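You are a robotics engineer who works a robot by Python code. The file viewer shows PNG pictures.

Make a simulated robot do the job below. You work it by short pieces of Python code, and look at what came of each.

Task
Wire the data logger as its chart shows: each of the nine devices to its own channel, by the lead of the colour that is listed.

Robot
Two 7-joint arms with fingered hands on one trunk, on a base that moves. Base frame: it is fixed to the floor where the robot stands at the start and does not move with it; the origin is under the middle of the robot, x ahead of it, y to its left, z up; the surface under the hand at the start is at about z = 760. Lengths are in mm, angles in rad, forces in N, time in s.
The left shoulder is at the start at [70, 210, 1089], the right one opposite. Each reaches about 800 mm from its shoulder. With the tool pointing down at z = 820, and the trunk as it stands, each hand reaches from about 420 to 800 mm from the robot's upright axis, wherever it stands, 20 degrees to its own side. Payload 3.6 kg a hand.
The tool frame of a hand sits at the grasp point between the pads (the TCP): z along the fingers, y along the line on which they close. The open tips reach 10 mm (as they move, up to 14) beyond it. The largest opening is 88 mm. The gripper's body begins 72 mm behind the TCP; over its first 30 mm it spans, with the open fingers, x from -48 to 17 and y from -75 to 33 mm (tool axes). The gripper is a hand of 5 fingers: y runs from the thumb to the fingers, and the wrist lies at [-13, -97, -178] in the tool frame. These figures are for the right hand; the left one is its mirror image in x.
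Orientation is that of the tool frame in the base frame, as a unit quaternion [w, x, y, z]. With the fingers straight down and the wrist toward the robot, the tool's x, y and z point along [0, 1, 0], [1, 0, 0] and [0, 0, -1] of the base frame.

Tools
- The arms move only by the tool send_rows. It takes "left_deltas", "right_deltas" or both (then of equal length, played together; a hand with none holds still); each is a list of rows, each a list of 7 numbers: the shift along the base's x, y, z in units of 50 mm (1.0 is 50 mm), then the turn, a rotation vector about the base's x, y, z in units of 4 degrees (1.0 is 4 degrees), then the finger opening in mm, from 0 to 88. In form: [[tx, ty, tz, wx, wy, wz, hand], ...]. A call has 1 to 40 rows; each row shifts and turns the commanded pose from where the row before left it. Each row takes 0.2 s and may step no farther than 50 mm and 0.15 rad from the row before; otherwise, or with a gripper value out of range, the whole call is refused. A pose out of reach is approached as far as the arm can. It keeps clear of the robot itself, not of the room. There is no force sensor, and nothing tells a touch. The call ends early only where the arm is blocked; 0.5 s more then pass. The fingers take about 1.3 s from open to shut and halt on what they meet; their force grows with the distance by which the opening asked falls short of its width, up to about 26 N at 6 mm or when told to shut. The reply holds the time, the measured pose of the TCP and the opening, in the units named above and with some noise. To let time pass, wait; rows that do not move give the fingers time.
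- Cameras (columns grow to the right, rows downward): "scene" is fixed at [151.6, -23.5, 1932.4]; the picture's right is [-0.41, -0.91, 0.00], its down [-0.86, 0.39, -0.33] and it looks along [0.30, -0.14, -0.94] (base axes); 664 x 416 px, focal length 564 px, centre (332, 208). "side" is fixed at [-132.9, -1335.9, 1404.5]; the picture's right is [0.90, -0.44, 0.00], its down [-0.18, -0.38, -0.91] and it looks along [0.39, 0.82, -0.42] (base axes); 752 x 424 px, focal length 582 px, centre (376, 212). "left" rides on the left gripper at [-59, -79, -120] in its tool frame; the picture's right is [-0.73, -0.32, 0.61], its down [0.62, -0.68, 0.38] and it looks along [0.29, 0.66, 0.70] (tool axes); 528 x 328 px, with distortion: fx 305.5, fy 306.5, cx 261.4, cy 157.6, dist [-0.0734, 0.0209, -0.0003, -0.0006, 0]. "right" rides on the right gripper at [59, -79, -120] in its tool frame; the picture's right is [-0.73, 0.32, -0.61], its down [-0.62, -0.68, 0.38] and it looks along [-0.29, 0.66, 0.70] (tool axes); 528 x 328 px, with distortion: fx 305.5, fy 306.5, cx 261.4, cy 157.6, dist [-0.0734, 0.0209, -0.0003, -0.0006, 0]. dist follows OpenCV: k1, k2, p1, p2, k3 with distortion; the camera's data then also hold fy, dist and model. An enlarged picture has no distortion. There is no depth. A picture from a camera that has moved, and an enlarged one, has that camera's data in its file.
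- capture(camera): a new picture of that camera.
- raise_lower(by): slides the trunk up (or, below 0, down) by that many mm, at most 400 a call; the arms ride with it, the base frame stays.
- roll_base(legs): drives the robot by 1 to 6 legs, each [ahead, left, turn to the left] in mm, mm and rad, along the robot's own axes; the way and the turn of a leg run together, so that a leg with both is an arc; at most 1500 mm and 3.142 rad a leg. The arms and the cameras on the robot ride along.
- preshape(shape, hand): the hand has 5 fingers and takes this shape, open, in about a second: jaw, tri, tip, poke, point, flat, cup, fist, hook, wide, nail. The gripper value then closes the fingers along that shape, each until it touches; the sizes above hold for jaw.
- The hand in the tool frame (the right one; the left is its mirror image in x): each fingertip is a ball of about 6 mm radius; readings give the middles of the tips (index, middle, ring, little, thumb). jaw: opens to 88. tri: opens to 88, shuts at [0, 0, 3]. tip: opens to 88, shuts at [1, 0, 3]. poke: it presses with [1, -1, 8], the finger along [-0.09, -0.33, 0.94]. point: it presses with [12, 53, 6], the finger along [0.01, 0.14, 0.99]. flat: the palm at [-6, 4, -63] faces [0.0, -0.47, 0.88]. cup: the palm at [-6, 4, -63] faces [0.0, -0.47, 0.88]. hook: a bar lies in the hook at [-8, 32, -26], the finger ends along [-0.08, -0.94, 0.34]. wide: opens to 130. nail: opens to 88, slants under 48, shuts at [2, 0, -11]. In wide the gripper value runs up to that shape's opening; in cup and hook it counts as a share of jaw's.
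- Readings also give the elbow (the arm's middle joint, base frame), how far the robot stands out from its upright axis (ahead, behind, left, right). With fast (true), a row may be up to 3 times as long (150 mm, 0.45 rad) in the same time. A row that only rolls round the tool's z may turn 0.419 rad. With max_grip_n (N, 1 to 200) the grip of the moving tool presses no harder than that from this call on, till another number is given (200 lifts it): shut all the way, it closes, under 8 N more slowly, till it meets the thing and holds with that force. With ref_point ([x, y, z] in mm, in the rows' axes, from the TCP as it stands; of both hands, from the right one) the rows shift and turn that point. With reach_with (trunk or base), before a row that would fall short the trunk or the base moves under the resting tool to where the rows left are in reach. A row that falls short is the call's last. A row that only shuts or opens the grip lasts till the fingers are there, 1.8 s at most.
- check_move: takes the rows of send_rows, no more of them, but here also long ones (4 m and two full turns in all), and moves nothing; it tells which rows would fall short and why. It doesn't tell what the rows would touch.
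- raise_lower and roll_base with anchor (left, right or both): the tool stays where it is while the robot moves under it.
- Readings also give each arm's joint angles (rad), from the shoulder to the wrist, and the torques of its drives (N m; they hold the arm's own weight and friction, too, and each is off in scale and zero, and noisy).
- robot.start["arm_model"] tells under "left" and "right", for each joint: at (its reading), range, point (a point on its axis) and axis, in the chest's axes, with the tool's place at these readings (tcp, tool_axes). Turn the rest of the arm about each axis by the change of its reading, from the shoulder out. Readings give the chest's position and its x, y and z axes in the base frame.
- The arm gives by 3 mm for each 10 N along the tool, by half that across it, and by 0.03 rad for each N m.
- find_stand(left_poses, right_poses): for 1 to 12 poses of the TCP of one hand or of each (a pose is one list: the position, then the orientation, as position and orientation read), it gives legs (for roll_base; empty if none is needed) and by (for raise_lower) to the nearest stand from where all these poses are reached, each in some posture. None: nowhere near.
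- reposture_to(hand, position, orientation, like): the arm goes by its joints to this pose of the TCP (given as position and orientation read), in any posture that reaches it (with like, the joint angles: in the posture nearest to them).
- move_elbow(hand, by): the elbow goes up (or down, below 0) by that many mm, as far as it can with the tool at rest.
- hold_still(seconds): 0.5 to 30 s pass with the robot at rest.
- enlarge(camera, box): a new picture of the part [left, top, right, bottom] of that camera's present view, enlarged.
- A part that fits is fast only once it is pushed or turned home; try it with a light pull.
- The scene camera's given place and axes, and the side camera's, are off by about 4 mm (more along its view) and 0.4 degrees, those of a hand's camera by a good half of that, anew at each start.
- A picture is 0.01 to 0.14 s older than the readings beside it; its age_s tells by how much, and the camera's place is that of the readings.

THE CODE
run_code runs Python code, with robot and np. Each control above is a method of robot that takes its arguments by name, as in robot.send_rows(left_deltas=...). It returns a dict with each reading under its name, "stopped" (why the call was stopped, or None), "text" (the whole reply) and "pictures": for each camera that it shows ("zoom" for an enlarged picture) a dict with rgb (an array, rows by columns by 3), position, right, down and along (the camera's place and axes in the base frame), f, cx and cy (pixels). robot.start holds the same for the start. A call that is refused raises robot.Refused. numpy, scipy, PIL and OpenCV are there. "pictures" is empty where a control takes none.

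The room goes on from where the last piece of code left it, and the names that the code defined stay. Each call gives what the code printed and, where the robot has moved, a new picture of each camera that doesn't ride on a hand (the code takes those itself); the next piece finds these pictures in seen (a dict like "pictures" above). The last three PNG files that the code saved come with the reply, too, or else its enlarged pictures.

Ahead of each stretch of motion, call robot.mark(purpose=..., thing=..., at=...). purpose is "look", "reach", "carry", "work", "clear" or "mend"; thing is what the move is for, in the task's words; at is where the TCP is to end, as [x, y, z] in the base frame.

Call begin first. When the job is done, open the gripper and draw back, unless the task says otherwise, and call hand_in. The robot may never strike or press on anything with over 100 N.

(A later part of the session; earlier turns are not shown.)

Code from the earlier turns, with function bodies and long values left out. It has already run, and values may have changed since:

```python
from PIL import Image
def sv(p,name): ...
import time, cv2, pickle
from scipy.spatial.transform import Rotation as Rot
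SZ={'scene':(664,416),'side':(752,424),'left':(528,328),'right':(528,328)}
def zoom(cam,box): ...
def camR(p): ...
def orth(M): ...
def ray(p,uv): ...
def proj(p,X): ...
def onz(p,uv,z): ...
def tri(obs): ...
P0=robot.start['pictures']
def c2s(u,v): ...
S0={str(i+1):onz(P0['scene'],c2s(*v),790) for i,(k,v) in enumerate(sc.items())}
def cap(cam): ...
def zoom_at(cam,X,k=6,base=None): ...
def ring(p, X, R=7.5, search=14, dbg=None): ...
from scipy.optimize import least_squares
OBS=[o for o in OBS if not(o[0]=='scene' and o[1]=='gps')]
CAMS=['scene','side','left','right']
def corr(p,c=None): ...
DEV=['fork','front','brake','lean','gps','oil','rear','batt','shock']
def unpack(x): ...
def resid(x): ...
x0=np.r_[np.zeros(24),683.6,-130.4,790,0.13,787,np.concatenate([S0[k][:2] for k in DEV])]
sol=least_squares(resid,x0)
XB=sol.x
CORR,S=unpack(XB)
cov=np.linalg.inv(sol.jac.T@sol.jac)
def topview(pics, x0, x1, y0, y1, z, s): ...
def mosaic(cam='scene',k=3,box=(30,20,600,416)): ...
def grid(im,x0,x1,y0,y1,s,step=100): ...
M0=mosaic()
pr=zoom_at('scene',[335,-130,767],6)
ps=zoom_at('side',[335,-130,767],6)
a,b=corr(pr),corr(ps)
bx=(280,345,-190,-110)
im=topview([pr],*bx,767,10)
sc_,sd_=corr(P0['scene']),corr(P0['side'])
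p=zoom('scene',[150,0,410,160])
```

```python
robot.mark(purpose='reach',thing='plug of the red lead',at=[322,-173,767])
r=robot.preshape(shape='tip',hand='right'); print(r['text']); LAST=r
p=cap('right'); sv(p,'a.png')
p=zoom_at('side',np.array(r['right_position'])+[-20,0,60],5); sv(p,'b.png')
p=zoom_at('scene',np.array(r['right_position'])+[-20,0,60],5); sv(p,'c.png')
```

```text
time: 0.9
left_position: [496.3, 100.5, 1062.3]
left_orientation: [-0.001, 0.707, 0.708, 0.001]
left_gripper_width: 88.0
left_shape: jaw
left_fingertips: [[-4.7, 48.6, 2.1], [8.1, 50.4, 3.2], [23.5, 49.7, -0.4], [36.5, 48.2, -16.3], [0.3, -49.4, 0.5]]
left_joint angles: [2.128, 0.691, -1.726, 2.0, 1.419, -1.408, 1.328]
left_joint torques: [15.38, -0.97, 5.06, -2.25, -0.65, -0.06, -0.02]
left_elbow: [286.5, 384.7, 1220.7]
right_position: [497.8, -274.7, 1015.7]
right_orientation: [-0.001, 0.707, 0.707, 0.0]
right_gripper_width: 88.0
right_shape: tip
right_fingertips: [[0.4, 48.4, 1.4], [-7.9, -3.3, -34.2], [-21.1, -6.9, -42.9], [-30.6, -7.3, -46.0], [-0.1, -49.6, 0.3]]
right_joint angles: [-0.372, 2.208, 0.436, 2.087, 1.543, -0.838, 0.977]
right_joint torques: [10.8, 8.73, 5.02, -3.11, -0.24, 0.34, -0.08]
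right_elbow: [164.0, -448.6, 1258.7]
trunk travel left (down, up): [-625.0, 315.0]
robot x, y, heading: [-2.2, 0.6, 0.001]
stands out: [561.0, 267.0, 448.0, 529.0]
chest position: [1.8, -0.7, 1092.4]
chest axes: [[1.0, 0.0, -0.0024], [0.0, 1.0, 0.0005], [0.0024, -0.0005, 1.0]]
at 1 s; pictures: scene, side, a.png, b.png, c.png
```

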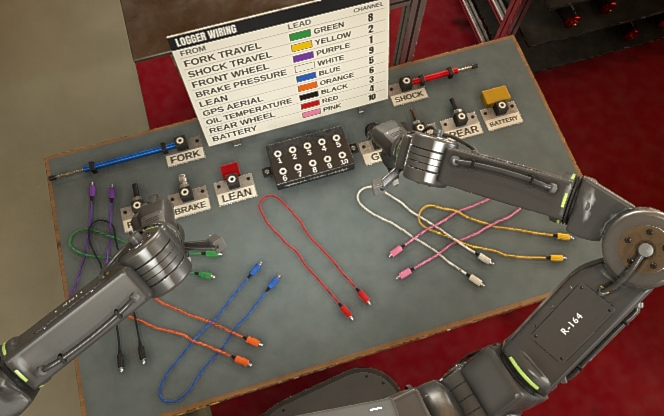

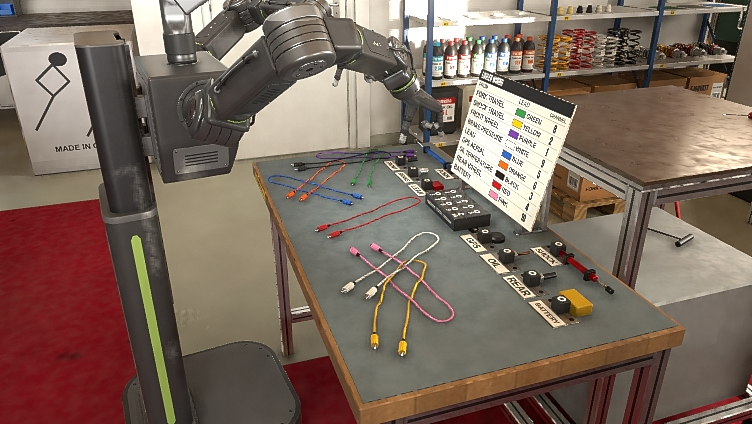

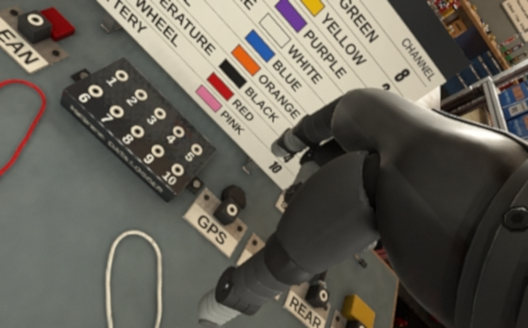

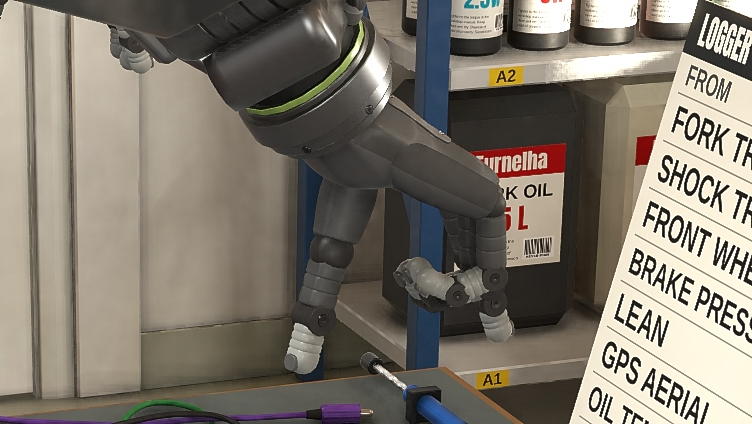

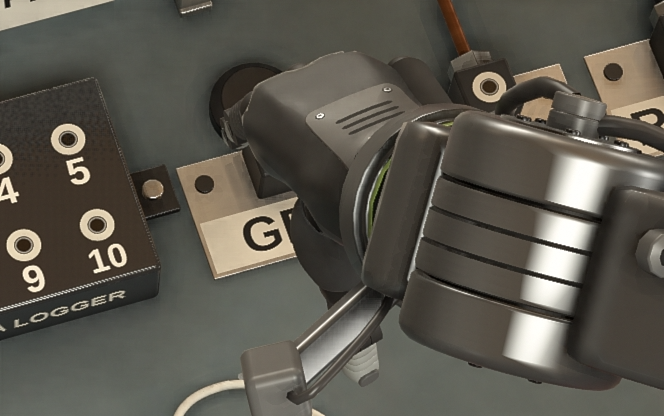

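```python
def q2R(q): return Rot.from_quat([q[1],q[2],q[3],q[0]]).as_matrix()
def R2q(R):
    q=Rot.from_matrix(R).as_quat(); return [float(q[3]),float(q[0]),float(q[1]),float(q[2])]
def pose(h,r=None):
    r=r or LAST
    return np.array(r[h+'_position'],float),q2R(r[h+'_orientation'])
T,R=pose('right')
p=zoom_at('side',T+[0,0,25],10); q=corr(p)
im=cv2.resize(np.clip((p['rgb']/255.)**0.6*255,0,255).astype(np.uint8),None,fx=2,fy=2,interpolation=cv2.INTER_CUBIC)
for t in LAST['right_fingertips']:
    u=proj(q,T+R@np.array(t))*2+0.5; cv2.circle(im,(int(u[0]),int(u[1])),int(6*2*q['f']/1270),(0,255,0),1)
for y in range(-60,61,20):
    for z in range(-80,11,20):
        u=proj(q,T+R@np.array([-36,y,z]))*2; cv2.drawMarker(im,(int(u[0]),int(u[1])),(255,255,0),0,7,1); cv2.putText(im,f'{y},{z}',(int(u[0])+3,int(u[1])-3),0,0.35,(255,255,0),1)
Image.fromarray(im).save('a.png')
p=zoom('right',[200,80,420,217]); p['rgb']=np.clip((p['rgb']/255.)**0.6*255,0,255).astype(np.uint8); sv(p,'b.png')
p=zoom_at('scene',T+[-80,59,120],8); sv(p,'c.png')
```

```text
at 1 s; pictures: a.png, b.png, c.png
```

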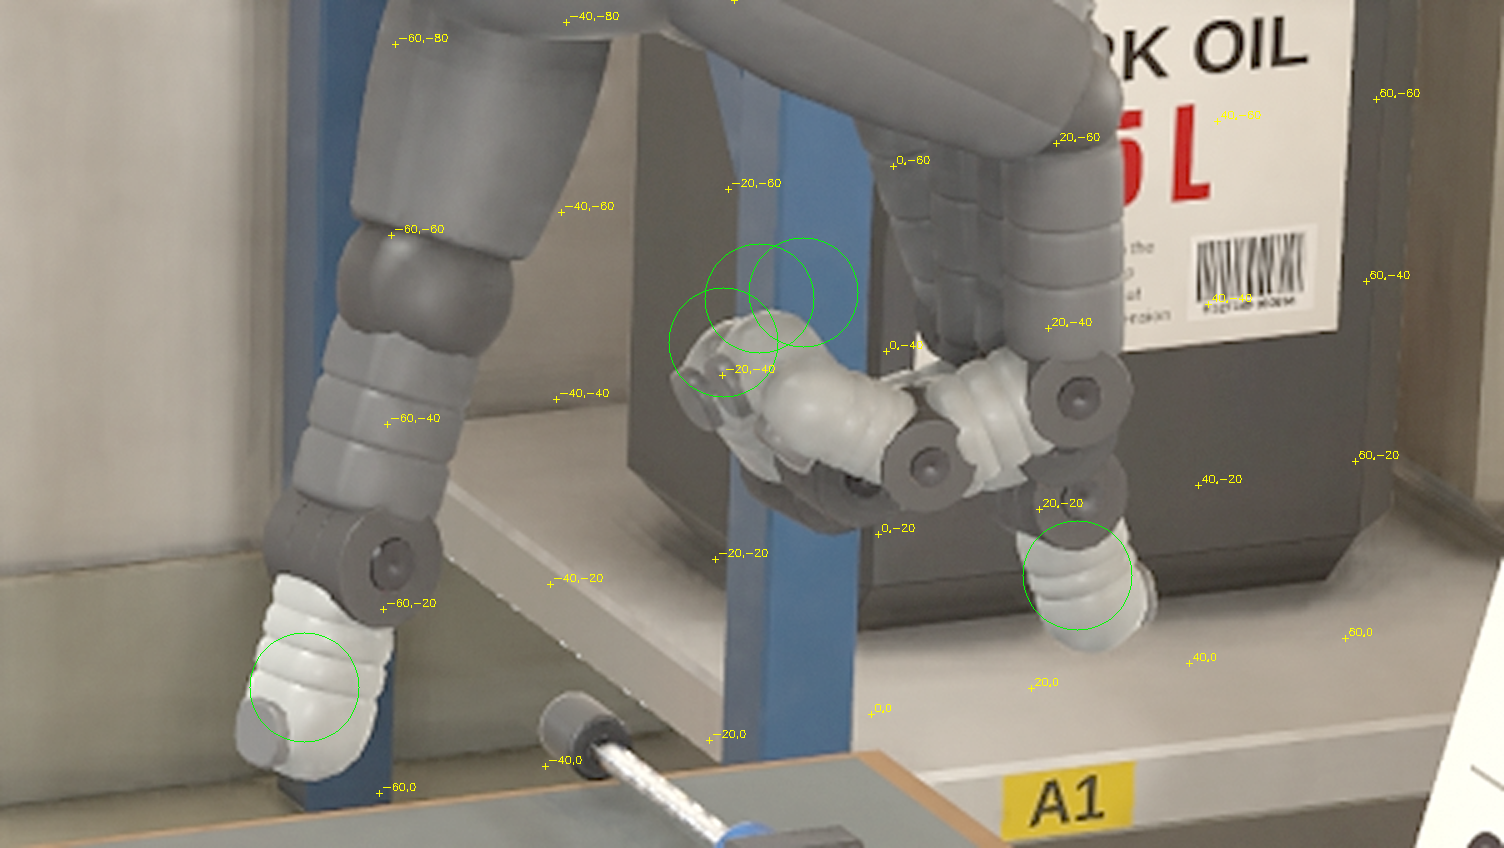

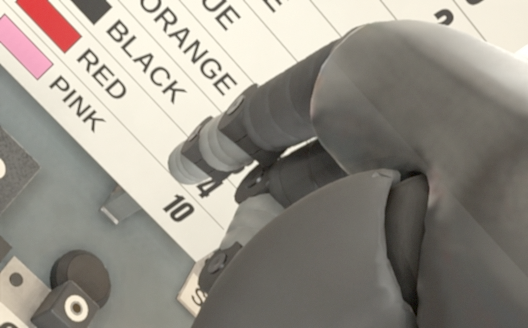

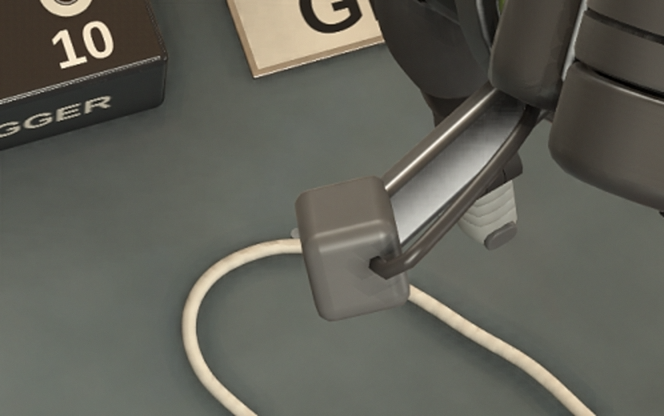

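```python
AM=robot.start['arm_model']
ARM={}
for h in AM:
    m=AM[h]; ax=np.array(m['axis']); ax/=np.linalg.norm(ax,axis=1)[:,None]
    ARM[h]=dict(q0=np.array(m['at']),lim=np.array(m['range']),pt=np.array(m['point']),ax=ax,tcp=np.array(m['tcp']),R=orth(np.array(m['tool_axes']).T))
def rod(a,t):
    K=np.array([[0,-a[2],a[1]],[a[2],0,-a[0]],[-a[1],a[0],0]]); return np.eye(3)+np.sin(t)*K+(1-np.cos(t))*K@K
def fk(h,q):
    A=ARM[h]; R=np.eye(3); t=np.zeros(3); P=np.zeros((7,3)); W=np.zeros((7,3))
    for i in range(7):
        P[i]=R@A['pt'][i]+t; W[i]=R@A['ax'][i]
        Ri=rod(A['ax'][i],q[i]-A['q0'][i]); t=t+R@(A['pt'][i]-Ri@A['pt'][i]); R=R@Ri
    return R@A['tcp']+t,R@A['R'],P,W
def rv(R):
    return cv2.Rodrigues(R)[0].ravel()
def qcost_grad(h,q):
    L=ARM[h]['lim']; mid=L.mean(1); hw=(L[:,1]-L[:,0])/2; u=(q-mid)/hw
    return (u**6).sum(),6*u**5/hw
def ik(h,T,R,q,it=60,ns=0.05):
    L=ARM[h]['lim']; q=q.copy()
    for k in range(it):
        t,Rr,P,W=fk(h,q); e=np.r_[(T-t)/300,rv(R@Rr.T)]
        J=np.vstack([np.cross(W,t-P).T/300,W.T])
        Ji=J.T@np.linalg.inv(J@J.T+1e-3*np.eye(6)); dq=Ji@e
        if k<it-4:
            n=np.linalg.svd(J)[2][-1]; dq+=n*np.clip(-ns*n@qcost_grad(h,q)[1],-0.1,0.1)
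        m=np.abs(dq).max()
        if m>0.4: dq*=0.4/m
        q=np.clip(q+dq,L[:,0],L[:,1])
    t,Rr,P,W=fk(h,q)
    return q,np.linalg.norm(T-t)+300*np.linalg.norm(rv(R@Rr.T)),P
def margin(h,q):
    L=ARM[h]['lim']; return np.minimum(q-L[:,0],L[:,1]-q).min()
def chest(r=None):
    r=r or LAST; return np.array(r['chest position']),orth(np.array(r['chest axes']).T)
C,CR=chest()
for h in ARM:
    t,R,P,W=fk(h,np.array(LAST[h+'_joint angles'])); print(h,C+CR@t-pose(h)[0],np.degrees(rv(CR@R@pose(h)[1].T)),C+CR@P[3])
def pdir(h,typ,a):
    s=(-1 if typ=='L' else 1)*(1 if h=='right' else -1); a=np.radians(a)
    return np.array([s*np.cos(a),0,np.sin(a)]),np.array([-s*np.sin(a),0,np.cos(a)])   # pin dir, and down dir at pick (tool axes)
def frame(a1,a2,b1,b2):
    A=np.c_[a1,a2,np.cross(a1,a2)]; B=np.c_[b1,b2,np.cross(b1,b2)]; return orth(B@A.T)
def hd(deg): return np.array([np.cos(np.radians(deg)),np.sin(np.radians(deg)),0])
DOWN=np.array([0,0,-1.])
def Rpick(h,typ,a,head):
    p,d=pdir(h,typ,a); return frame(p,d,hd(head),DOWN)
def Rins(h,typ,a,head):
    p,d=pdir(h,typ,a); return frame(p,d,DOWN,hd(head))
rng=np.random.default_rng(0)
def sols(h,T,R,C,n=10,yaw=0):
    Rz=Rot.from_rotvec([0,0,yaw]).as_matrix(); out=[]; L=ARM[h]['lim']
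    for i in range(n):
        q=rng.uniform(L[:,0]*0.8+L[:,1]*0.2,L[:,0]*0.2+L[:,1]*0.8)
        q,e,P=ik(h,Rz.T@(T-C),Rz.T@R,q,it=45)
        s=1 if h=='left' else -1
        if e<2 and P[3][2]+C[2]>880 and (s*P[3][1]>170 or P[3][0]>250) and not any(np.abs(q-o[1]).max()<0.5 for o in out): out.append((margin(h,q),q,P[3]+C))
    return sorted(out,key=lambda o:-o[0])
PL={'red':((316,-150),-164),'white':((276,-420),-152),'yellow':((250,-602),-115),'pink':((359,-275),96),'blue':((448,0),-65),'orange':((318,88),-138),'green':((520,100),-120),'black':((404,305),175),'purple':((770,260),-12)}
t=time.time()
for k,(xy,head) in PL.items():
    for h in ['right','left']:
        for typ,a in [('L',48),('I',36)]:
            s=''
            for dz in [0,130,260]:
                o=sols(h,np.r_[xy,766],Rpick(h,typ,a,head),np.array([0,0,1092+dz]),n=6)
                s+=' %5s'%('%.2f'%o[0][0] if o else '-')
            print(k,h,typ,s)
print(time.time()-t)
```

```text
left [-3.08 -0.78 -3.38] [-0.19  0.   -0.02] [ 287.66  383.51 1219.42]
right [-4.04 -0.18 -4.57] [-0.11 -0.02 -0.06] [ 163.56 -449.69 1258.19]
red right L      -     -     -
red right I   0.26  0.24  0.15
red left L      -     -     -
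red left I   0.60  0.53     -
white right L      -     -  0.21
white right I   0.09     -     -
white left L      -     -     -
white left I      -     -     -
yellow right L   0.20  0.57  0.72
yellow right I   0.30  0.26     -
yellow left L      -     -     -
yellow left I      -     -     -
pink right L      -     -     -
pink right I   0.37  0.74  1.07
pink left L      -     -     -
pink left I      -     -     -
blue right L      -     -     -
blue right I      -     -     -
blue left L   0.45  0.58     -
blue left I      -  0.43  0.37
orange right L      -     -     -
orange right I      -     -     -
orange left L      -     -     -
orange left I   0.34  0.71  0.79
green right L      -     -     -
green right I      -     -     -
green left L      -     -     -
green left I   0.49  0.55     -
black right L      -     -     -
black right I      -     -     -
black left L      -  0.02     -
black left I      -     -     -
purple right L      -     -     -
purple right I      -     -     -
purple left L      -     -     -
purple left I   0.25     -     -
7.322595834732056
at 1 s; pictures: none, as the robot has not moved
```

```python
def rodv(a,t):
    K=np.array([[0,-a[2],a[1]],[a[2],0,-a[0]],[-a[1],a[0],0]]); t=np.asarray(t)[...,None,None]
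    return np.eye(3)+np.sin(t)*K+(1-np.cos(t))*(K@K)
for h in ARM:
    t,R,P,W=fk(h,np.zeros(7)); ARM[h].update(t0=t,R0=R,P0=P,W0=W,S=P[1],Wc=P[5],wt=R.T@(P[5]-t))
def sub1(w,u,v):
    up=u-(u@w)[...,None]*w; vp=v-(v@w)[...,None]*w
    return np.arctan2(np.cross(up,vp)@w,(up*vp).sum(-1))
def wrap(a): return (a+np.pi)%(2*np.pi)-np.pi
def dec3(R,w1,w2,w3):
    v=R@w3; A=w1@w3; B=w1@np.cross(w2,w3); ph=np.arctan2(B,A); c=np.arccos(np.clip((v@w1)/np.hypot(A,B),-1,1)); out=[]
    for s in (1,-1):
        q2=wrap(ph+s*c); R2=rodv(w2,q2); q1=sub1(w1,R2@w3,v)
        R3=np.swapaxes(rodv(w1,q1)@R2,-1,-2)@R; q3=sub1(w3,np.broadcast_to(w2,v.shape),R3@w2)
        out.append(np.stack([q1,q2,q3],-1))
    return out
PSI=np.radians(np.arange(-180,180,4.))
def aik(h,T,R):
    # T,R in chest frame -> all joint solutions (N,7), elbows (N,3), wrist
    A=ARM[h]; W=A['W0']; S_=A['S']; E=A['P0'][3]; wc=T+R@A['wt']; d=wc-S_; D=np.linalg.norm(d)
    q4s=np.linspace(0.25,2.51,120); Ds=np.linalg.norm(E+rodv(W[3],q4s)@(A['Wc']-E)-S_,axis=1)
    if D>Ds.max() or D<Ds.min(): return np.zeros((0,7)),np.zeros((0,3)),wc
    i0=Ds.argmax(); q4=np.interp(D,Ds[i0:][::-1],q4s[i0:][::-1]); R4=rodv(W[3],q4)
    d0=E+R4@(A['Wc']-E)-S_; d0/=np.linalg.norm(d0); u=d/D
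    e0=E-S_; e0=e0-(e0@d0)*d0; e0/=np.linalg.norm(e0); e1=np.array([0,0,1.])-u[2]*u; e1/=np.linalg.norm(e1)
    R3=rodv(u,PSI)@frame(d0,e0,u,e1); el=S_+R3@(E-S_)
    Rw=np.swapaxes(R3@R4,-1,-2)@R@A['R0'].T
    Q=[np.c_[a,np.full(len(PSI),q4),b] for a in dec3(R3,*W[:3]) for b in dec3(Rw,*W[4:])]
    Q=np.vstack(Q); el=np.tile(el,(4,1)); L=A['lim']
    ok=((Q>=L[:,0])&(Q<=L[:,1])).all(1)
    return Q[ok],el[ok],wc
def boxd(P,lo,hi): return np.linalg.norm(np.maximum(np.maximum(lo-P,P-hi),0),axis=-1)
def good(h,T,R,st):
    # st=(x,y,yaw,chest z)
    Rz=rod([0,0,1],st[2]); C=np.array([st[0],st[1],st[3]])
    Q,el,wc=aik(h,Rz.T@(T-C),Rz.T@R)
    if not len(Q): return Q,np.zeros(0),el
    L=ARM[h]['lim']; m=np.minimum(Q-L[:,0],L[:,1]-Q).min(1)
    lo,hi=np.array([-220,-140,-170]),np.array([120,140,130])
    dmin=np.min([boxd(el*(1-f)+wc*f,lo,hi) for f in (0,.33,.66,1)],0)
    ok=(dmin>65)&(el[:,2]+C[2]>890)
    return Q[ok],m[ok],el[ok]@Rz.T+C
def best(h,T,R,st):
    Q,m,el=good(h,np.array(T,float),R,st); return m.max() if len(m) else -1
q=np.array(LAST['right_joint angles']); t,R,_,_=fk('right',q); Q,el,wc=aik('right',t,R); print(Q[np.abs(Q-q).max(1).argmin()],q)
t0=time.time()
ys=[-450,-300,-150,0,150,300,450]
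print('base y',ys)
for k,(xy,head) in PL.items():
    for h in ['right','left']:
        for typ,a in [('I',36),('L',48)]:
            s=''
            for y in ys:
                b=max((best(h,np.r_[xy,766],Rpick(h,typ,a,head),(x,y,0,z)),x,z) for x in (-100,0,100) for z in (1020,1100,1200,1300))
                s+=' %15s'%('%.2f(%d,%d)'%b if b[0]>0.15 else '-')
            print('%7s %5s %s'%(k,h,typ),s)
print(time.time()-t0)
p=zoom_at('side',[600,280,765],6); sv(p,'a.png')
p=zoom_at('scene',[380,-400,765],5); sv(p,'b.png')
p=zoom('side',[60,280,420,424]); sv(p,'c.png')
```

```text
[-0.37  2.21  0.43  2.09  1.55 -0.83  0.98] [-0.37  2.21  0.44  2.09  1.54 -0.84  0.98]
base y [-450, -300, -150, 0, 150, 300, 450]
    red right I                -  0.46(100,1020)  0.57(100,1300)  0.51(100,1300)  0.37(100,1300)               -               -
    red right L                -               -               -               -               - 0.22(-100,1200)    0.56(0,1300)
    red  left I   0.53(100,1300)  0.77(100,1300)  0.84(100,1300)    0.67(0,1020)  0.19(100,1100)               -               -
    red  left L                -               -               -               -               -               -               -
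  white right I   0.56(100,1100)  0.49(100,1300)  0.40(100,1300)  0.26(100,1020)               -               -               -
  white right L                -               -               - 0.19(-100,1300) 0.52(-100,1300)  0.74(100,1300)  0.86(100,1020)
  white  left I     0.92(0,1300)    0.77(0,1200)    0.34(0,1020)               -               -               -               -
  white  left L   0.23(100,1020)               -               -               -               -               -               -
 yellow right I   0.28(100,1300)  0.24(100,1300)    0.31(0,1300)  0.56(100,1020)  0.40(100,1020)               -               -
 yellow right L                -  0.30(100,1300)    0.47(0,1300)    0.71(0,1300)  0.86(100,1300)    0.78(0,1020)               -
 yellow  left I  0.70(-100,1200)  0.25(100,1200)               -               -               -               -               -
 yellow  left L   0.46(100,1020)               -               -               -               -               -               -
   pink right I  0.55(-100,1100)    0.91(0,1300) 1.13(-100,1300) 1.06(-100,1300)    0.83(0,1100)  0.28(100,1100)               -
   pink right L   0.55(100,1020)  0.56(100,1100)  0.42(100,1300)  0.21(100,1300)               -               -               -
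   pink  left I                -               -               -               -               -               -               -
   pink  left L   0.26(100,1300)               -               -               -               -               -               -
   blue right I                -               -               -               -               -               -    0.31(0,1300)
   blue right L                -               -               -  0.26(100,1300)  0.52(100,1300) 0.76(-100,1300)    1.00(0,1300)
   blue  left I     1.07(0,1200)    1.07(0,1300) 0.95(-100,1300)    0.67(0,1300)  0.38(100,1300)               -               -
   blue  left L                -  0.25(100,1200)  0.58(100,1200)  0.79(100,1200)  0.74(100,1100)  0.27(100,1020)               -
 orange right I                -               -               -  0.36(100,1020)  0.37(100,1100)  0.31(100,1300)  0.24(100,1300)
 orange right L                -               -               -               -               -               - 0.18(-100,1300)
 orange  left I                -  0.50(100,1100)  0.91(100,1300)    0.91(0,1300)  0.85(100,1300)    0.55(0,1020)               -
 orange  left L   0.26(100,1100)  0.25(100,1200)               -  0.20(100,1200)  0.25(100,1100)               -               -
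  green right I                -               -               -               -               -               -               -
  green right L                -               -               -               -               -               -    0.32(0,1300)
  green  left I                -  0.46(100,1100)  0.80(100,1300)  0.95(100,1300)  0.89(100,1200)  0.58(100,1020)               -
  green  left L                -               -               -               -               -               -               -
  black right I                -               -               -               -  0.58(100,1020)  0.66(100,1200)  0.54(100,1300)
  black right L                -               -               -               -               -               -               -
  black  left I                -               -               -  0.25(100,1200)  0.44(100,1300)  0.57(100,1200)  0.52(100,1020)
  black  left L   0.44(100,1020)  0.50(100,1200)    0.29(0,1200)               -               -               -               -
 purple right I                -               -               -               -               -               -               -
 purple right L                -               -               -               -  0.46(100,1020)  0.89(100,1020)  1.10(100,1100)
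 purple  left I                -  0.71(100,1020)  0.65(100,1200)    0.44(0,1020)  0.33(100,1200)               -               -
 purple  left L                -               -               -  0.69(100,1020)  0.96(100,1100)  0.72(100,1020)  0.20(100,1020)
1.830613136291504
at 1 s; pictures: a.png, b.png, c.png
```

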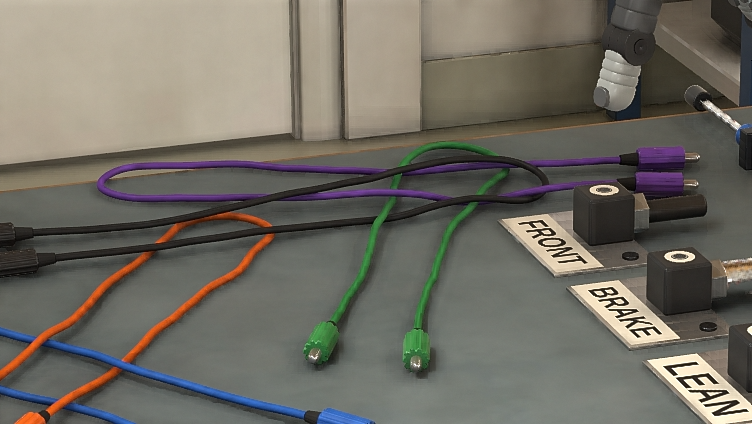

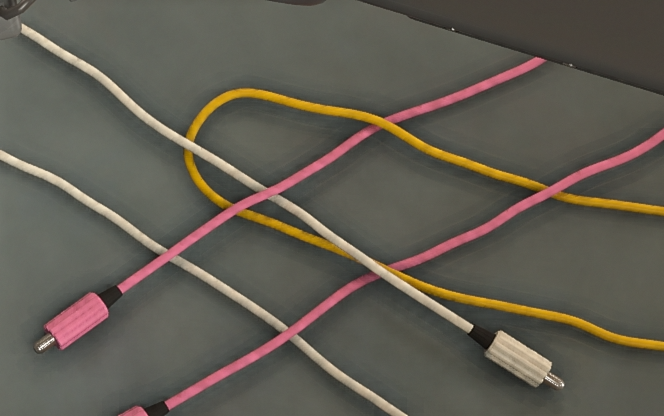

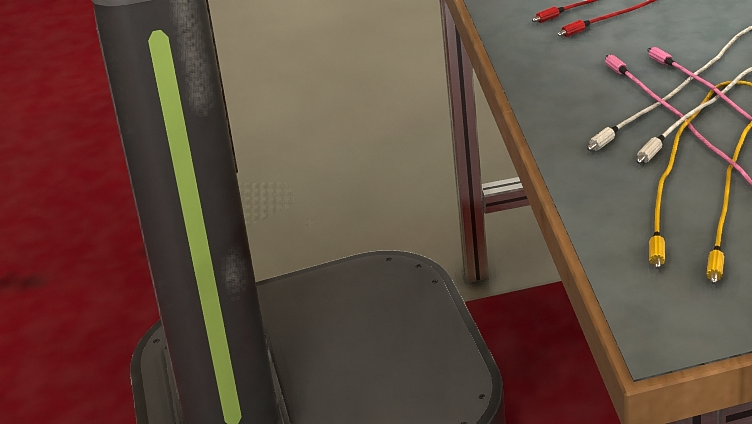

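```python
from scipy.ndimage import map_coordinates
RB,LB,RP,LP,LBOOT=6.5,24.6,2.5,10.6,10.3
def perp(a):
    u=np.cross(a,[0,0,1.]) if abs(a[2])<0.9 else np.cross(a,[1.,0,0]); u/=np.linalg.norm(u); return u,np.cross(a,u)
def plug_edges(c,a,cam):
    # c body centre, a pin direction; returns 3D outline points, outward dirs, kind (0 body,1 pin,2 boot)
    v=c-cam; v/=np.linalg.norm(v); n=np.cross(a,v); n/=np.linalg.norm(n); m=np.cross(n,a)  # m: away from camera
    P=[];N=[];K=[]; ca=a@v
    for s in (1,-1):
        for t in np.linspace(-LB/2+1.5,LB/2-1.5,12): P.append(c+a*t+s*n*RB); N.append(s*n); K.append(0)
        for t in np.linspace(1.5+max(0,ca)*7,LP-RP,5): P.append(c+a*(LB/2+t)+s*n*RP); N.append(s*n); K.append(1)
        for t in np.linspace(1.5+max(0,-ca)*6,LBOOT-1,5): P.append(c+a*(-LB/2-t)+s*n*(3.9-1.35*t/LBOOT)); N.append(s*n); K.append(2)
    ap=a-ca*v; ap/=np.linalg.norm(ap)
    for th in np.radians(np.linspace(-70,70,7)):
        d=ap*np.cos(th)+n*np.sin(th); P.append(c+a*(LB/2+LP-RP)+d*RP); N.append(d); K.append(1)
    for e in (1,-1):
        sg=e*np.sign(ca)
        for w in (-.85,-.75,-.65,.65,.75,.85):
            P.append(c+e*a*LB/2+RB*(n*w+sg*m*np.sqrt(1-w*w))); N.append(e*ap); K.append(0)
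    return np.array(P),np.array(N),np.array(K)
HUE={'red':0,'orange':20,'yellow':45,'green':130,'blue':218,'purple':275,'pink':338}
def featmaps(p,col):
    if ('F',col) in p: return p[('F',col)]
    im=cv2.GaussianBlur(p['rgb'].astype(np.float32)/255,(0,0),0.8); hsv=cv2.cvtColor(im,cv2.COLOR_RGB2HSV)
    if col in HUE:
        dh=np.abs((hsv[...,0]-HUE[col]+180)%360-180); ch=hsv[...,1]*np.minimum(hsv[...,2]/0.25,1)
        f=np.clip(ch/(0.35 if col=='pink' else 0.7),0,1)*np.clip((32-dh)/12,0,1)
    elif col=='white': f=np.clip(hsv[...,2]/0.75,0,1)
    else: f=1-np.clip(hsv[...,2]/0.45,0,1)
    p[('F',col)]=(f,np.log(im.mean(2)+0.05)); return p[('F',col)]
def fit_plug(pics,c,a,col,prior=None,srch=(4,2.5,1.5,1.0,0.8),verbose=False,kinds=(0,1,2)):
    c=np.array(c,float); a=np.array(a,float); a/=np.linalg.norm(a); qs=[corr(p) for p in pics]
    for sr in srch:
        rows=[]
        for p,q in zip(pics,qs):
            fb,fl=featmaps(p,col); P,N,K=plug_edges(c,a,q['position']); s=q['f']/((c-q['position'])@q['along'])
            uv=proj(q,P); n2=proj(q,P+N*0.5)-uv; n2/=np.linalg.norm(n2,axis=1)[:,None]
            ts=np.arange(-sr-0.4,sr+0.41,0.1); xy=uv[:,None,:]+n2[:,None,:]*(ts*s)[None,:,None]
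            H,W=fb.shape; inside=((xy[...,0]>0)&(xy[...,0]<W-1)&(xy[...,1]>0)&(xy[...,1]<H-1)).all(1)
            B=map_coordinates(fb,[xy[...,1],xy[...,0]],order=1); Lg=map_coordinates(fl,[xy[...,1],xy[...,0]],order=1)
            gB=B[:,:-8]-B[:,8:]; gL=Lg[:,:-8]-Lg[:,8:]; tt=ts[4:-4]
            G=np.where((K==0)[:,None],gB/0.2,np.where((K==1)[:,None],np.abs(gL)/0.2,-gL/0.25))
            j=(G*np.exp(-0.5*(tt/sr)**2)).argmax(1); g=G[np.arange(len(j)),j]
            ok=inside&(g>1)&np.isin(K,kinds)&(j>0)&(j<len(tt)-1)
            if sr>2.6: ok&=(K==0)
            rows.append((q,ok,uv+n2*(tt[j]*s)[:,None],n2,s,np.where(K==1,0.8,1.0),p.get('w',1.)))
        u,v=perp(a)
        def f(x):
            c2=c+x[:3]; a2=a+(u*x[3]+v*x[4])/20; a2/=np.linalg.norm(a2); r=[]
            for q,ok,m,n2,s,w,pw in rows:
                P,_,_=plug_edges(c2,a2,q['position']); e=(((proj(q,P)-m)*n2).sum(1)/s*w)[ok]/(0.25*max(1,sr/1.5))
                r.append(pw*np.sign(e)*np.sqrt(np.log1p(e*e)))
            if prior: r.append(np.array(prior(c2,a2)))
            r.append(x*0.05); return np.concatenate(r)
        so=least_squares(f,np.zeros(5),x_scale=1,diff_step=None,max_nfev=25); x=so.x
        c=c+x[:3]; a=a+(u*x[3]+v*x[4])/20; a/=np.linalg.norm(a)
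    info=[]
    for q,ok,m,n2,s,w,pw in rows:
        P,_,_=plug_edges(c,a,q['position']); e=((proj(q,P)-m)*n2).sum(1)/s; info.append(int((ok&(np.abs(e)<0.35)).sum()))
    return c,a,info
def overlay(p,plugs=(),pts=(),centre=None,mm=45,size=440,gam=0.75,rings=()):
    q=corr(p); centre=plugs[0][0] if centre is None else np.array(centre); s=q['f']/((centre-q['position'])@q['along']); uv=proj(q,centre); k=size/(2*mm*s)
    M=np.array([[k,0,size/2-k*uv[0]],[0,k,size/2-k*uv[1]]]); im=cv2.warpAffine(((p['rgb']/255.)**gam*255).astype(np.uint8),M,(size,size),flags=cv2.INTER_CUBIC)
    def dot(X,colr,r=1):
        w=M@np.r_[proj(q,X),1]; cv2.circle(im,(int(round(w[0]*8)),int(round(w[1]*8))),int(r*8),colr,-1,cv2.LINE_AA,3)
    for c,a in plugs:
        for X in plug_edges(c,a,q['position'])[0]: dot(X,(0,255,255))
    for X in rings:
        for t in np.arange(0,6.28,0.3): dot(X+7.5*np.array([np.cos(t),np.sin(t),0]),(255,0,255))
    for X in pts: dot(X,(255,255,0),2)
    cv2.putText(im,p['cam'],(4,14),0,0.5,(255,255,255),1); return im
def show(ims,name='a.png',cols=3):
    while len(ims)%cols and len(ims)>cols: ims.append(np.zeros_like(ims[0]))
    Image.fromarray(np.vstack([np.hstack(ims[i:i+cols]) for i in range(0,len(ims),cols)])).save(name)
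def head(a): return float(np.degrees(np.arctan2(a[1],a[0])))
ims=[]
for c0 in [(310,-126,765.2),(323,-172,765.2)]:
    c,a,info=fit_plug([pr,ps],c0,hd(-164),'red'); print(c,a,head(a),info)
    ims+=[overlay(p,[(c,a)],mm=30) for p in (pr,ps)]
show(ims,cols=2)
def s_(u,v): return (60+u/2.089,280+v/2.089-29)
p=zoom('side',[60,221,420,424]); q=corr(p)
print('leg foot',onz(q,(477,283),0),'bar',[onz(q,(487,210),z) for z in (100,150,200)])
for z in (200,250,300): print(z,[onz(q,u,z) for u in [(385,251),(455,275),(502,380),(140,335)]],[onz(corr(P0['scene']),u,z) for u in [(365,368),(400,385),(290,400)]])
p=zoom('side',[340,290,700,424]); sv(p,'b.png')
```

```text
[ 308.47 -126.64  765.35] [-0.96 -0.27  0.  ] -164.3059403204444 [31, 34]
[ 322.01 -172.69  765.32] [-0.96 -0.27  0.01] -164.19687066198395 [31, 32]
leg foot [335.48 375.52   0.  ] bar [array([383.07, 441.53, 100.  ]), array([363.37, 373.4 , 150.  ]), array([343.67, 305.27, 200.  ])]
200 [array([162.66, 271.92, 200.  ]), array([244.6 , 165.18, 200.  ]), array([234.72, -81.32, 200.  ]), array([-204.95,  235.87,  200.  ])] [array([ 211.48, -159.58,  200.  ]), array([ 126.16, -233.07,  200.  ]), array([218.86,  77.92, 200.  ])]
250 [array([150.48, 205.18, 250.  ]), array([229.02, 102.87, 250.  ]), array([ 219.55, -133.38,  250.  ]), array([-201.86,  170.63,  250.  ])] [array([ 209.79, -155.59,  250.  ]), array([ 126.92, -226.96,  250.  ]), array([216.95,  75.06, 250.  ])]
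300 [array([138.29, 138.44, 300.  ]), array([213.43,  40.56, 300.  ]), array([ 204.37, -185.45,  300.  ]), array([-198.77,  105.38,  300.  ])] [array([ 208.09, -151.6 ,  300.  ]), array([ 127.68, -220.85,  300.  ]), array([215.04,  72.2 , 300.  ])]
at 1 s; pictures: a.png, b.png
```

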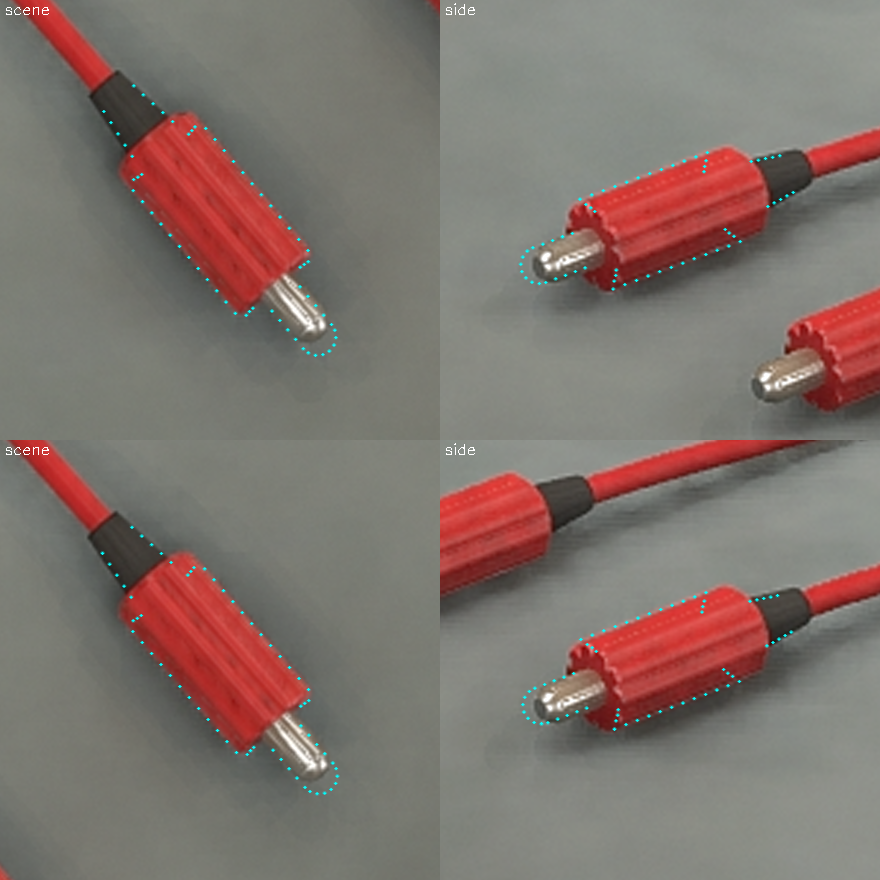

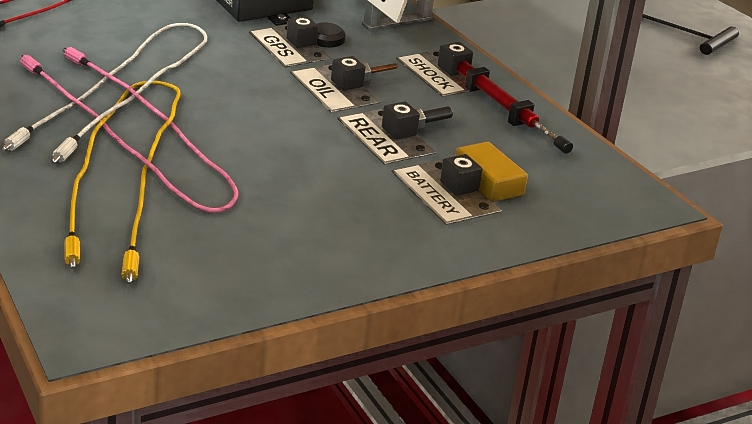

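```python
RB,LB,RP,LP,LBOOT=6.4,26.0,2.5,9.4,10.0
def plug_edges(c,a,cam):
    v=c-cam; v/=np.linalg.norm(v); n=np.cross(a,v); n/=np.linalg.norm(n); m=np.cross(n,a)
    P=[];N=[];K=[]; ca=a@v
    for s in (1,-1):
        for t in np.linspace(-LB/2+1.5,LB/2-1.5,12): P.append(c+a*t+s*n*RB); N.append(s*n); K.append(0)
        for t in np.linspace(min(1.2+max(0,ca)*6,6),LP-RP,5): P.append(c+a*(LB/2+t)+s*n*RP); N.append(s*n); K.append(1)
        for t in np.linspace(1.5+max(0,-ca)*6,LBOOT-1,5): P.append(c+a*(-LB/2-t)+s*n*(4.1-1.4*t/LBOOT)); N.append(s*n); K.append(2)
    ap=a-ca*v; ap/=np.linalg.norm(ap)
    for th in np.radians(np.linspace(-70,70,7)):
        d=ap*np.cos(th)+n*np.sin(th); P.append(c+a*(LB/2+LP-RP)+d*RP); N.append(d); K.append(1)
    for e in (1,-1):
        sg=-e*np.sign(ca)
        for w in (-.85,-.75,-.65,.65,.75,.85):
            P.append(c+e*a*LB/2+RB*(n*w+sg*m*np.sqrt(1-w*w))); N.append(e*ap); K.append(0)
    return np.array(P),np.array(N),np.array(K)
ims=[]; RED=[]
for c0 in [(310,-126,765.2),(323,-172,765.2)]:
    c,a,info=fit_plug([pr,ps],c0,hd(-164),'red'); print(c,a,head(a),info); RED.append((c,a))
    ims+=[overlay(p,[(c,a)],mm=30) for p in (pr,ps)]
show(ims,cols=2)
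ZT=759.8
HS=np.array([(1,12.5,3,6.2),(2,17,-3,6.5),(3,22,-10,7),(5,28,-19,7),(6,33,-28,7.5),(8,29,-45,8),(10,24,-65,11),
(0,-13,3,6.5),(0,-18,-5,7.5),(0,-23,-14,8.5),(1,-29,-30,9),(2,-35,-45,11),(0,-42,-70,14),(0,-48,-92,18),
(-8,30,-30,7),(-8,12,-22,6),(-8,-3,-32,6),(-8,26,-50,8),(-8,24,-70,10),(-23,27,-30,7),(-22,8,-25,6),(-21,-7,-38,6),(-23,25,-50,8),(-23,24,-68,10),
(-40,27,-34,6.5),(-37,10,-29,6),(-31,-5,-37,6),(-40,25,-50,7),(-39,22,-66,9),(-35,0,-78,13),(-10,0,-85,16),(5,0,-85,14),(-30,-25,-95,16),(-13,-40,-105,30),
(-13,-58,-126,45),(-13,-97,-178,58),(62,-87,-128,22),(38,-78,-128,11)],float)
def hspheres(h,T,R):
    P=HS[:,:3]*([1,1,1] if h=='right' else [-1,1,1]); return T+P@R.T,HS[:,3]
TH=XB[27]; TU=np.array([np.cos(TH),-np.sin(TH),0]); TV=np.array([np.sin(TH),np.cos(TH),0])  # table axes: ahead, left
CH0=np.array([757,3,797.]); CHU=np.array([841,-8,1085.])-CH0; CHU-=TV*(CHU@TV); CHL=np.linalg.norm(CHU); CHU/=CHL; CHN=np.cross(TV,CHU)
STAND=[]
def envd(P,r,table=True,skip=None):
    d={}
    if table: d['table']=P[:,2]-ZT-r
    Q=(P-CH0)@np.c_[-TV,CHU,CHN]; d['chart']=boxd(Q,np.array([-3,-3,-3]),np.array([425,CHL+3,10]))-r
    Q=(P-S['1'])@np.c_[-TV,-TU,[0,0,1]]; d['logger']=boxd(Q,np.array([-22,-27,-40]),np.array([158,70,0]))-r
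    dd=[]
    for k in DEV:
        Q=(P-S[k])@np.c_[TU,TV,[0,0,1]]; dd.append(boxd(Q,np.array([-13,-13,-30]),np.array([13,13,0])))
        if k=='fork': dd.append(boxd(Q,np.array([-13,0,-30]),np.array([13,300,-3])))
        elif k=='shock': dd.append(boxd(Q,np.array([-13,-180,-30]),np.array([13,0,-3])))
        else: dd.append(boxd(Q,np.array([0,-(34 if k=='batt' else 20 if k in('lean','gps') else 8),-30]),np.array([60 if k not in('batt','lean','gps') else 48,34 if k=='batt' else 20 if k in('lean','gps') else 8,-5])))
    d['dev']=np.min(dd,0)-r
    for k in STAND:
        if k==skip: continue
        Q=P-S[k]; rho=np.hypot(Q[:,0],Q[:,1])
        d['plug '+k]=np.minimum(np.hypot(np.maximum(rho-6.5,0),np.maximum(Q[:,2]-26,0)),np.hypot(np.maximum(rho-3.5,0),np.maximum(Q[:,2]-37,0)))-r
    return d
def clear(h,T,R,table=True,skip=None,first=0):
    P,r=hspheres(h,T,R); d=envd(P,r,table,skip); k=min(d,key=lambda k:d[k].min()); return round(float(d[k].min()),1),k,int(d[k].argmin())
PINCH={'right':np.array([1,0,3.]),'left':np.array([-1,0,3.])}
GH=16.0  # pinch point above the body's front face
def ins_pose(h,typ,a,k,hh):
    R=Rins(h,typ,a,hh); return S[k]+[0,0,GH]-R@PINCH[h],R
hs=list(range(-90,91,15)); print('heading',hs)
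for st in [(100,60,-0.125,1150),(80,-200,-0.125,1150)]:
  print(st)
  for k in ['1','3','5','6','10']+DEV:
    for h in ['left','right']:
        s=''
        for hh in hs:
            T,R=ins_pose(h,'I',36,k,hh); b=best(h,T,R,st); cl=clear(h,T,R)[0]
            s+=' %5s'%('x' if cl<4 else '%.2f'%b if b>0.1 else '-')
        print('%6s %5s'%(k,h),s)
```

```text
[ 309.99 -126.05  765.35] [-0.96 -0.28  0.01] -163.99205461132394 [43, 44]
[ 323.55 -172.11  765.37] [-0.96 -0.28  0.02] -163.89766813903813 [42, 43]
heading [-90, -75, -60, -45, -30, -15, 0, 15, 30, 45, 60, 75, 90]
(100, 60, -0.125, 1150)
     1  left      x     x  0.36  0.56  0.62  0.60  0.53  0.42  0.27     -     -     -     -
     1 right   0.12  0.11  0.23  0.45  0.71  0.85  0.96  0.96  0.64  0.22     x     x     x
     3  left      x     x     -  0.32  0.40  0.38  0.30  0.17     -     -     -     -     -
     3 right      -  0.13  0.31  0.55  0.78  0.86  1.00  0.84  0.48     -     x     x     x
     5  left      x     x     -     -     -     -     -     -     -     -     -     -     -
     5 right      -  0.21  0.43  0.68  0.81  0.92  1.02  0.67  0.27     -     x     x     x
     6  left      x  0.18  0.58  0.68  0.70  0.67  0.59  0.41  0.24     -     -     -     -
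     6 right      -     -  0.12  0.36  0.62  0.67  0.77  0.92  0.75  0.42     -     x     x
    10  left      x     -     -  0.21  0.25  0.21  0.10     -     -     -     -     -     -
    10 right      -     -  0.37  0.60  0.64  0.74  0.90  0.77  0.42     -     -     x     x
  fork  left      -     -     -     -  0.53  0.84  0.86  0.81     x     x     x     x     x
  fork right      -     -     -     -  0.27  0.37  0.39     x     x     x     x     x     x
 front  left      -     -     -  0.49  0.84  0.93  0.78  0.70  0.58  0.32     -     -  0.10
 front right      -     -     -     -  0.10  0.25  0.34  0.38  0.34     -     -     x     x
 brake  left      -     -  0.36  0.73  1.01  0.86  0.76  0.65  0.40  0.16     -     -     -
 brake right      -     -  0.11  0.27  0.45  0.60  0.68  0.71  0.68  0.56     -     x     x
  lean  left      -     -  0.53  0.87  0.97  0.91  0.79  0.53  0.31  0.15     -     -     -
  lean right      -  0.10  0.15  0.30  0.52  0.79  0.90  0.99  0.88  0.54     -     x     x
   gps  left      x     -     -     -     -     -     -     -     -     -     -     -     -
   gps right   0.13  0.35  0.59  0.76  0.85  1.00  0.82  0.44     -     -     -     -     x
   oil  left      x     -     -     -     -     -     -     -     -     -     -     -     -
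   oil right   0.35  0.57  0.85  0.96  1.10  0.87  0.45     -     -     -     -     -     -
  rear  left      x     -     -     -     -     -     -     -     -     -     -     -     -
  rear right   0.61  0.83  1.16  1.19  0.88  0.40     -     -     -     -     -     -     -
  batt  left      -     -     -     -     -     -     -     -     -     -     -     -     -
  batt right   0.88  0.98  0.85  0.53     -     -     -     -     -     -     -     -     -
 shock  left      x     x     x     x     x     x     -     -     -     -     -     -     -
 shock right      x     x     x     x     x     -     -     -     -     -     -     -     -
(80, -200, -0.125, 1150)
     1  left      x     x  0.20  0.60  0.94  0.92  0.80  0.74  0.48  0.24     -     -     -
     1 right      -     -     -  0.17  0.33  0.45  0.53  0.56  0.52  0.35     x     x     x
     3  left      x     x  0.35  0.73  1.03  0.91  0.81  0.62  0.39  0.17  0.10     -     -
     3 right      -     -  0.15  0.31  0.49  0.67  0.74  0.76  0.71  0.55     x     x     x
     5  left      x     x  0.46  0.83  0.97  0.95  0.84  0.55  0.35  0.18  0.11     -     -
     5 right      -     -  0.22  0.33  0.53  0.81  0.93  0.93  0.86  0.50     x     x     x
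     6  left      x     -  0.38  0.71  0.89  0.73  0.62  0.57  0.41  0.13     -     -     -
     6 right      -     -     -  0.18  0.35  0.50  0.59  0.64  0.62  0.54  0.29     x     x
    10  left      x  0.25  0.62  0.91  0.88  0.76  0.71  0.46  0.21     -     -     -     -
    10 right      -     -  0.10  0.19  0.43  0.68  0.78  0.89  0.95  0.67  0.29     x     x
  fork  left      -     -     -     -     -     -  0.83  1.07     x     x     x     x     x
  fork right      -     -     -     -     -     -     -     x     x     x     x     x     x
 front  left      -     -     -     -     -  0.36  0.78  1.13  0.98  0.89  0.61  0.39  0.21
 front right      -     -     -     -     -     -     -     -     -     -     -     x     x
 brake  left      -     -     -     -  0.39  0.77  1.00  0.84  0.75  0.63  0.38  0.14     -
 brake right      -     -     -     -     -     -     -     -     -     -     -     x     x
  lean  left      -     -     -  0.38  0.73  0.95  0.79  0.68  0.64  0.41  0.14     -     -
  lean right      -     -     -     -     -     -  0.17  0.21  0.16     -     -     x     x
   gps  left      x  0.16  0.63  0.75  0.78  0.75  0.68  0.46  0.29  0.14     -     -     -
   gps right      -     -  0.11  0.33  0.59  0.71  0.80  0.95  0.81  0.46     -     -     x
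   oil  left      x     -  0.32  0.45  0.48  0.44  0.35  0.22     -     -     -     -     -
   oil right      -     -  0.24  0.51  0.64  0.71  0.84  0.92  0.60  0.23     -     -     -
  rear  left      x     -     -     -     -     -     -     -     -     -     -     -     -
  rear right      -  0.19  0.46  0.65  0.71  0.83  1.00  0.67  0.31     -     -     -     -
  batt  left      -     -     -     -     -     -     -     -     -     -     -     -     -
  batt right   0.18  0.43  0.67  0.78  0.89  1.05  0.71  0.32     -     -     -     -     -
 shock  left      x     x     x     x     x     x     -     -     -     -     -     -     -
 shock right      x     x     x     x     x  1.09  0.95  0.48     -     -     -     -     -
at 1 s; pictures: a.png
```

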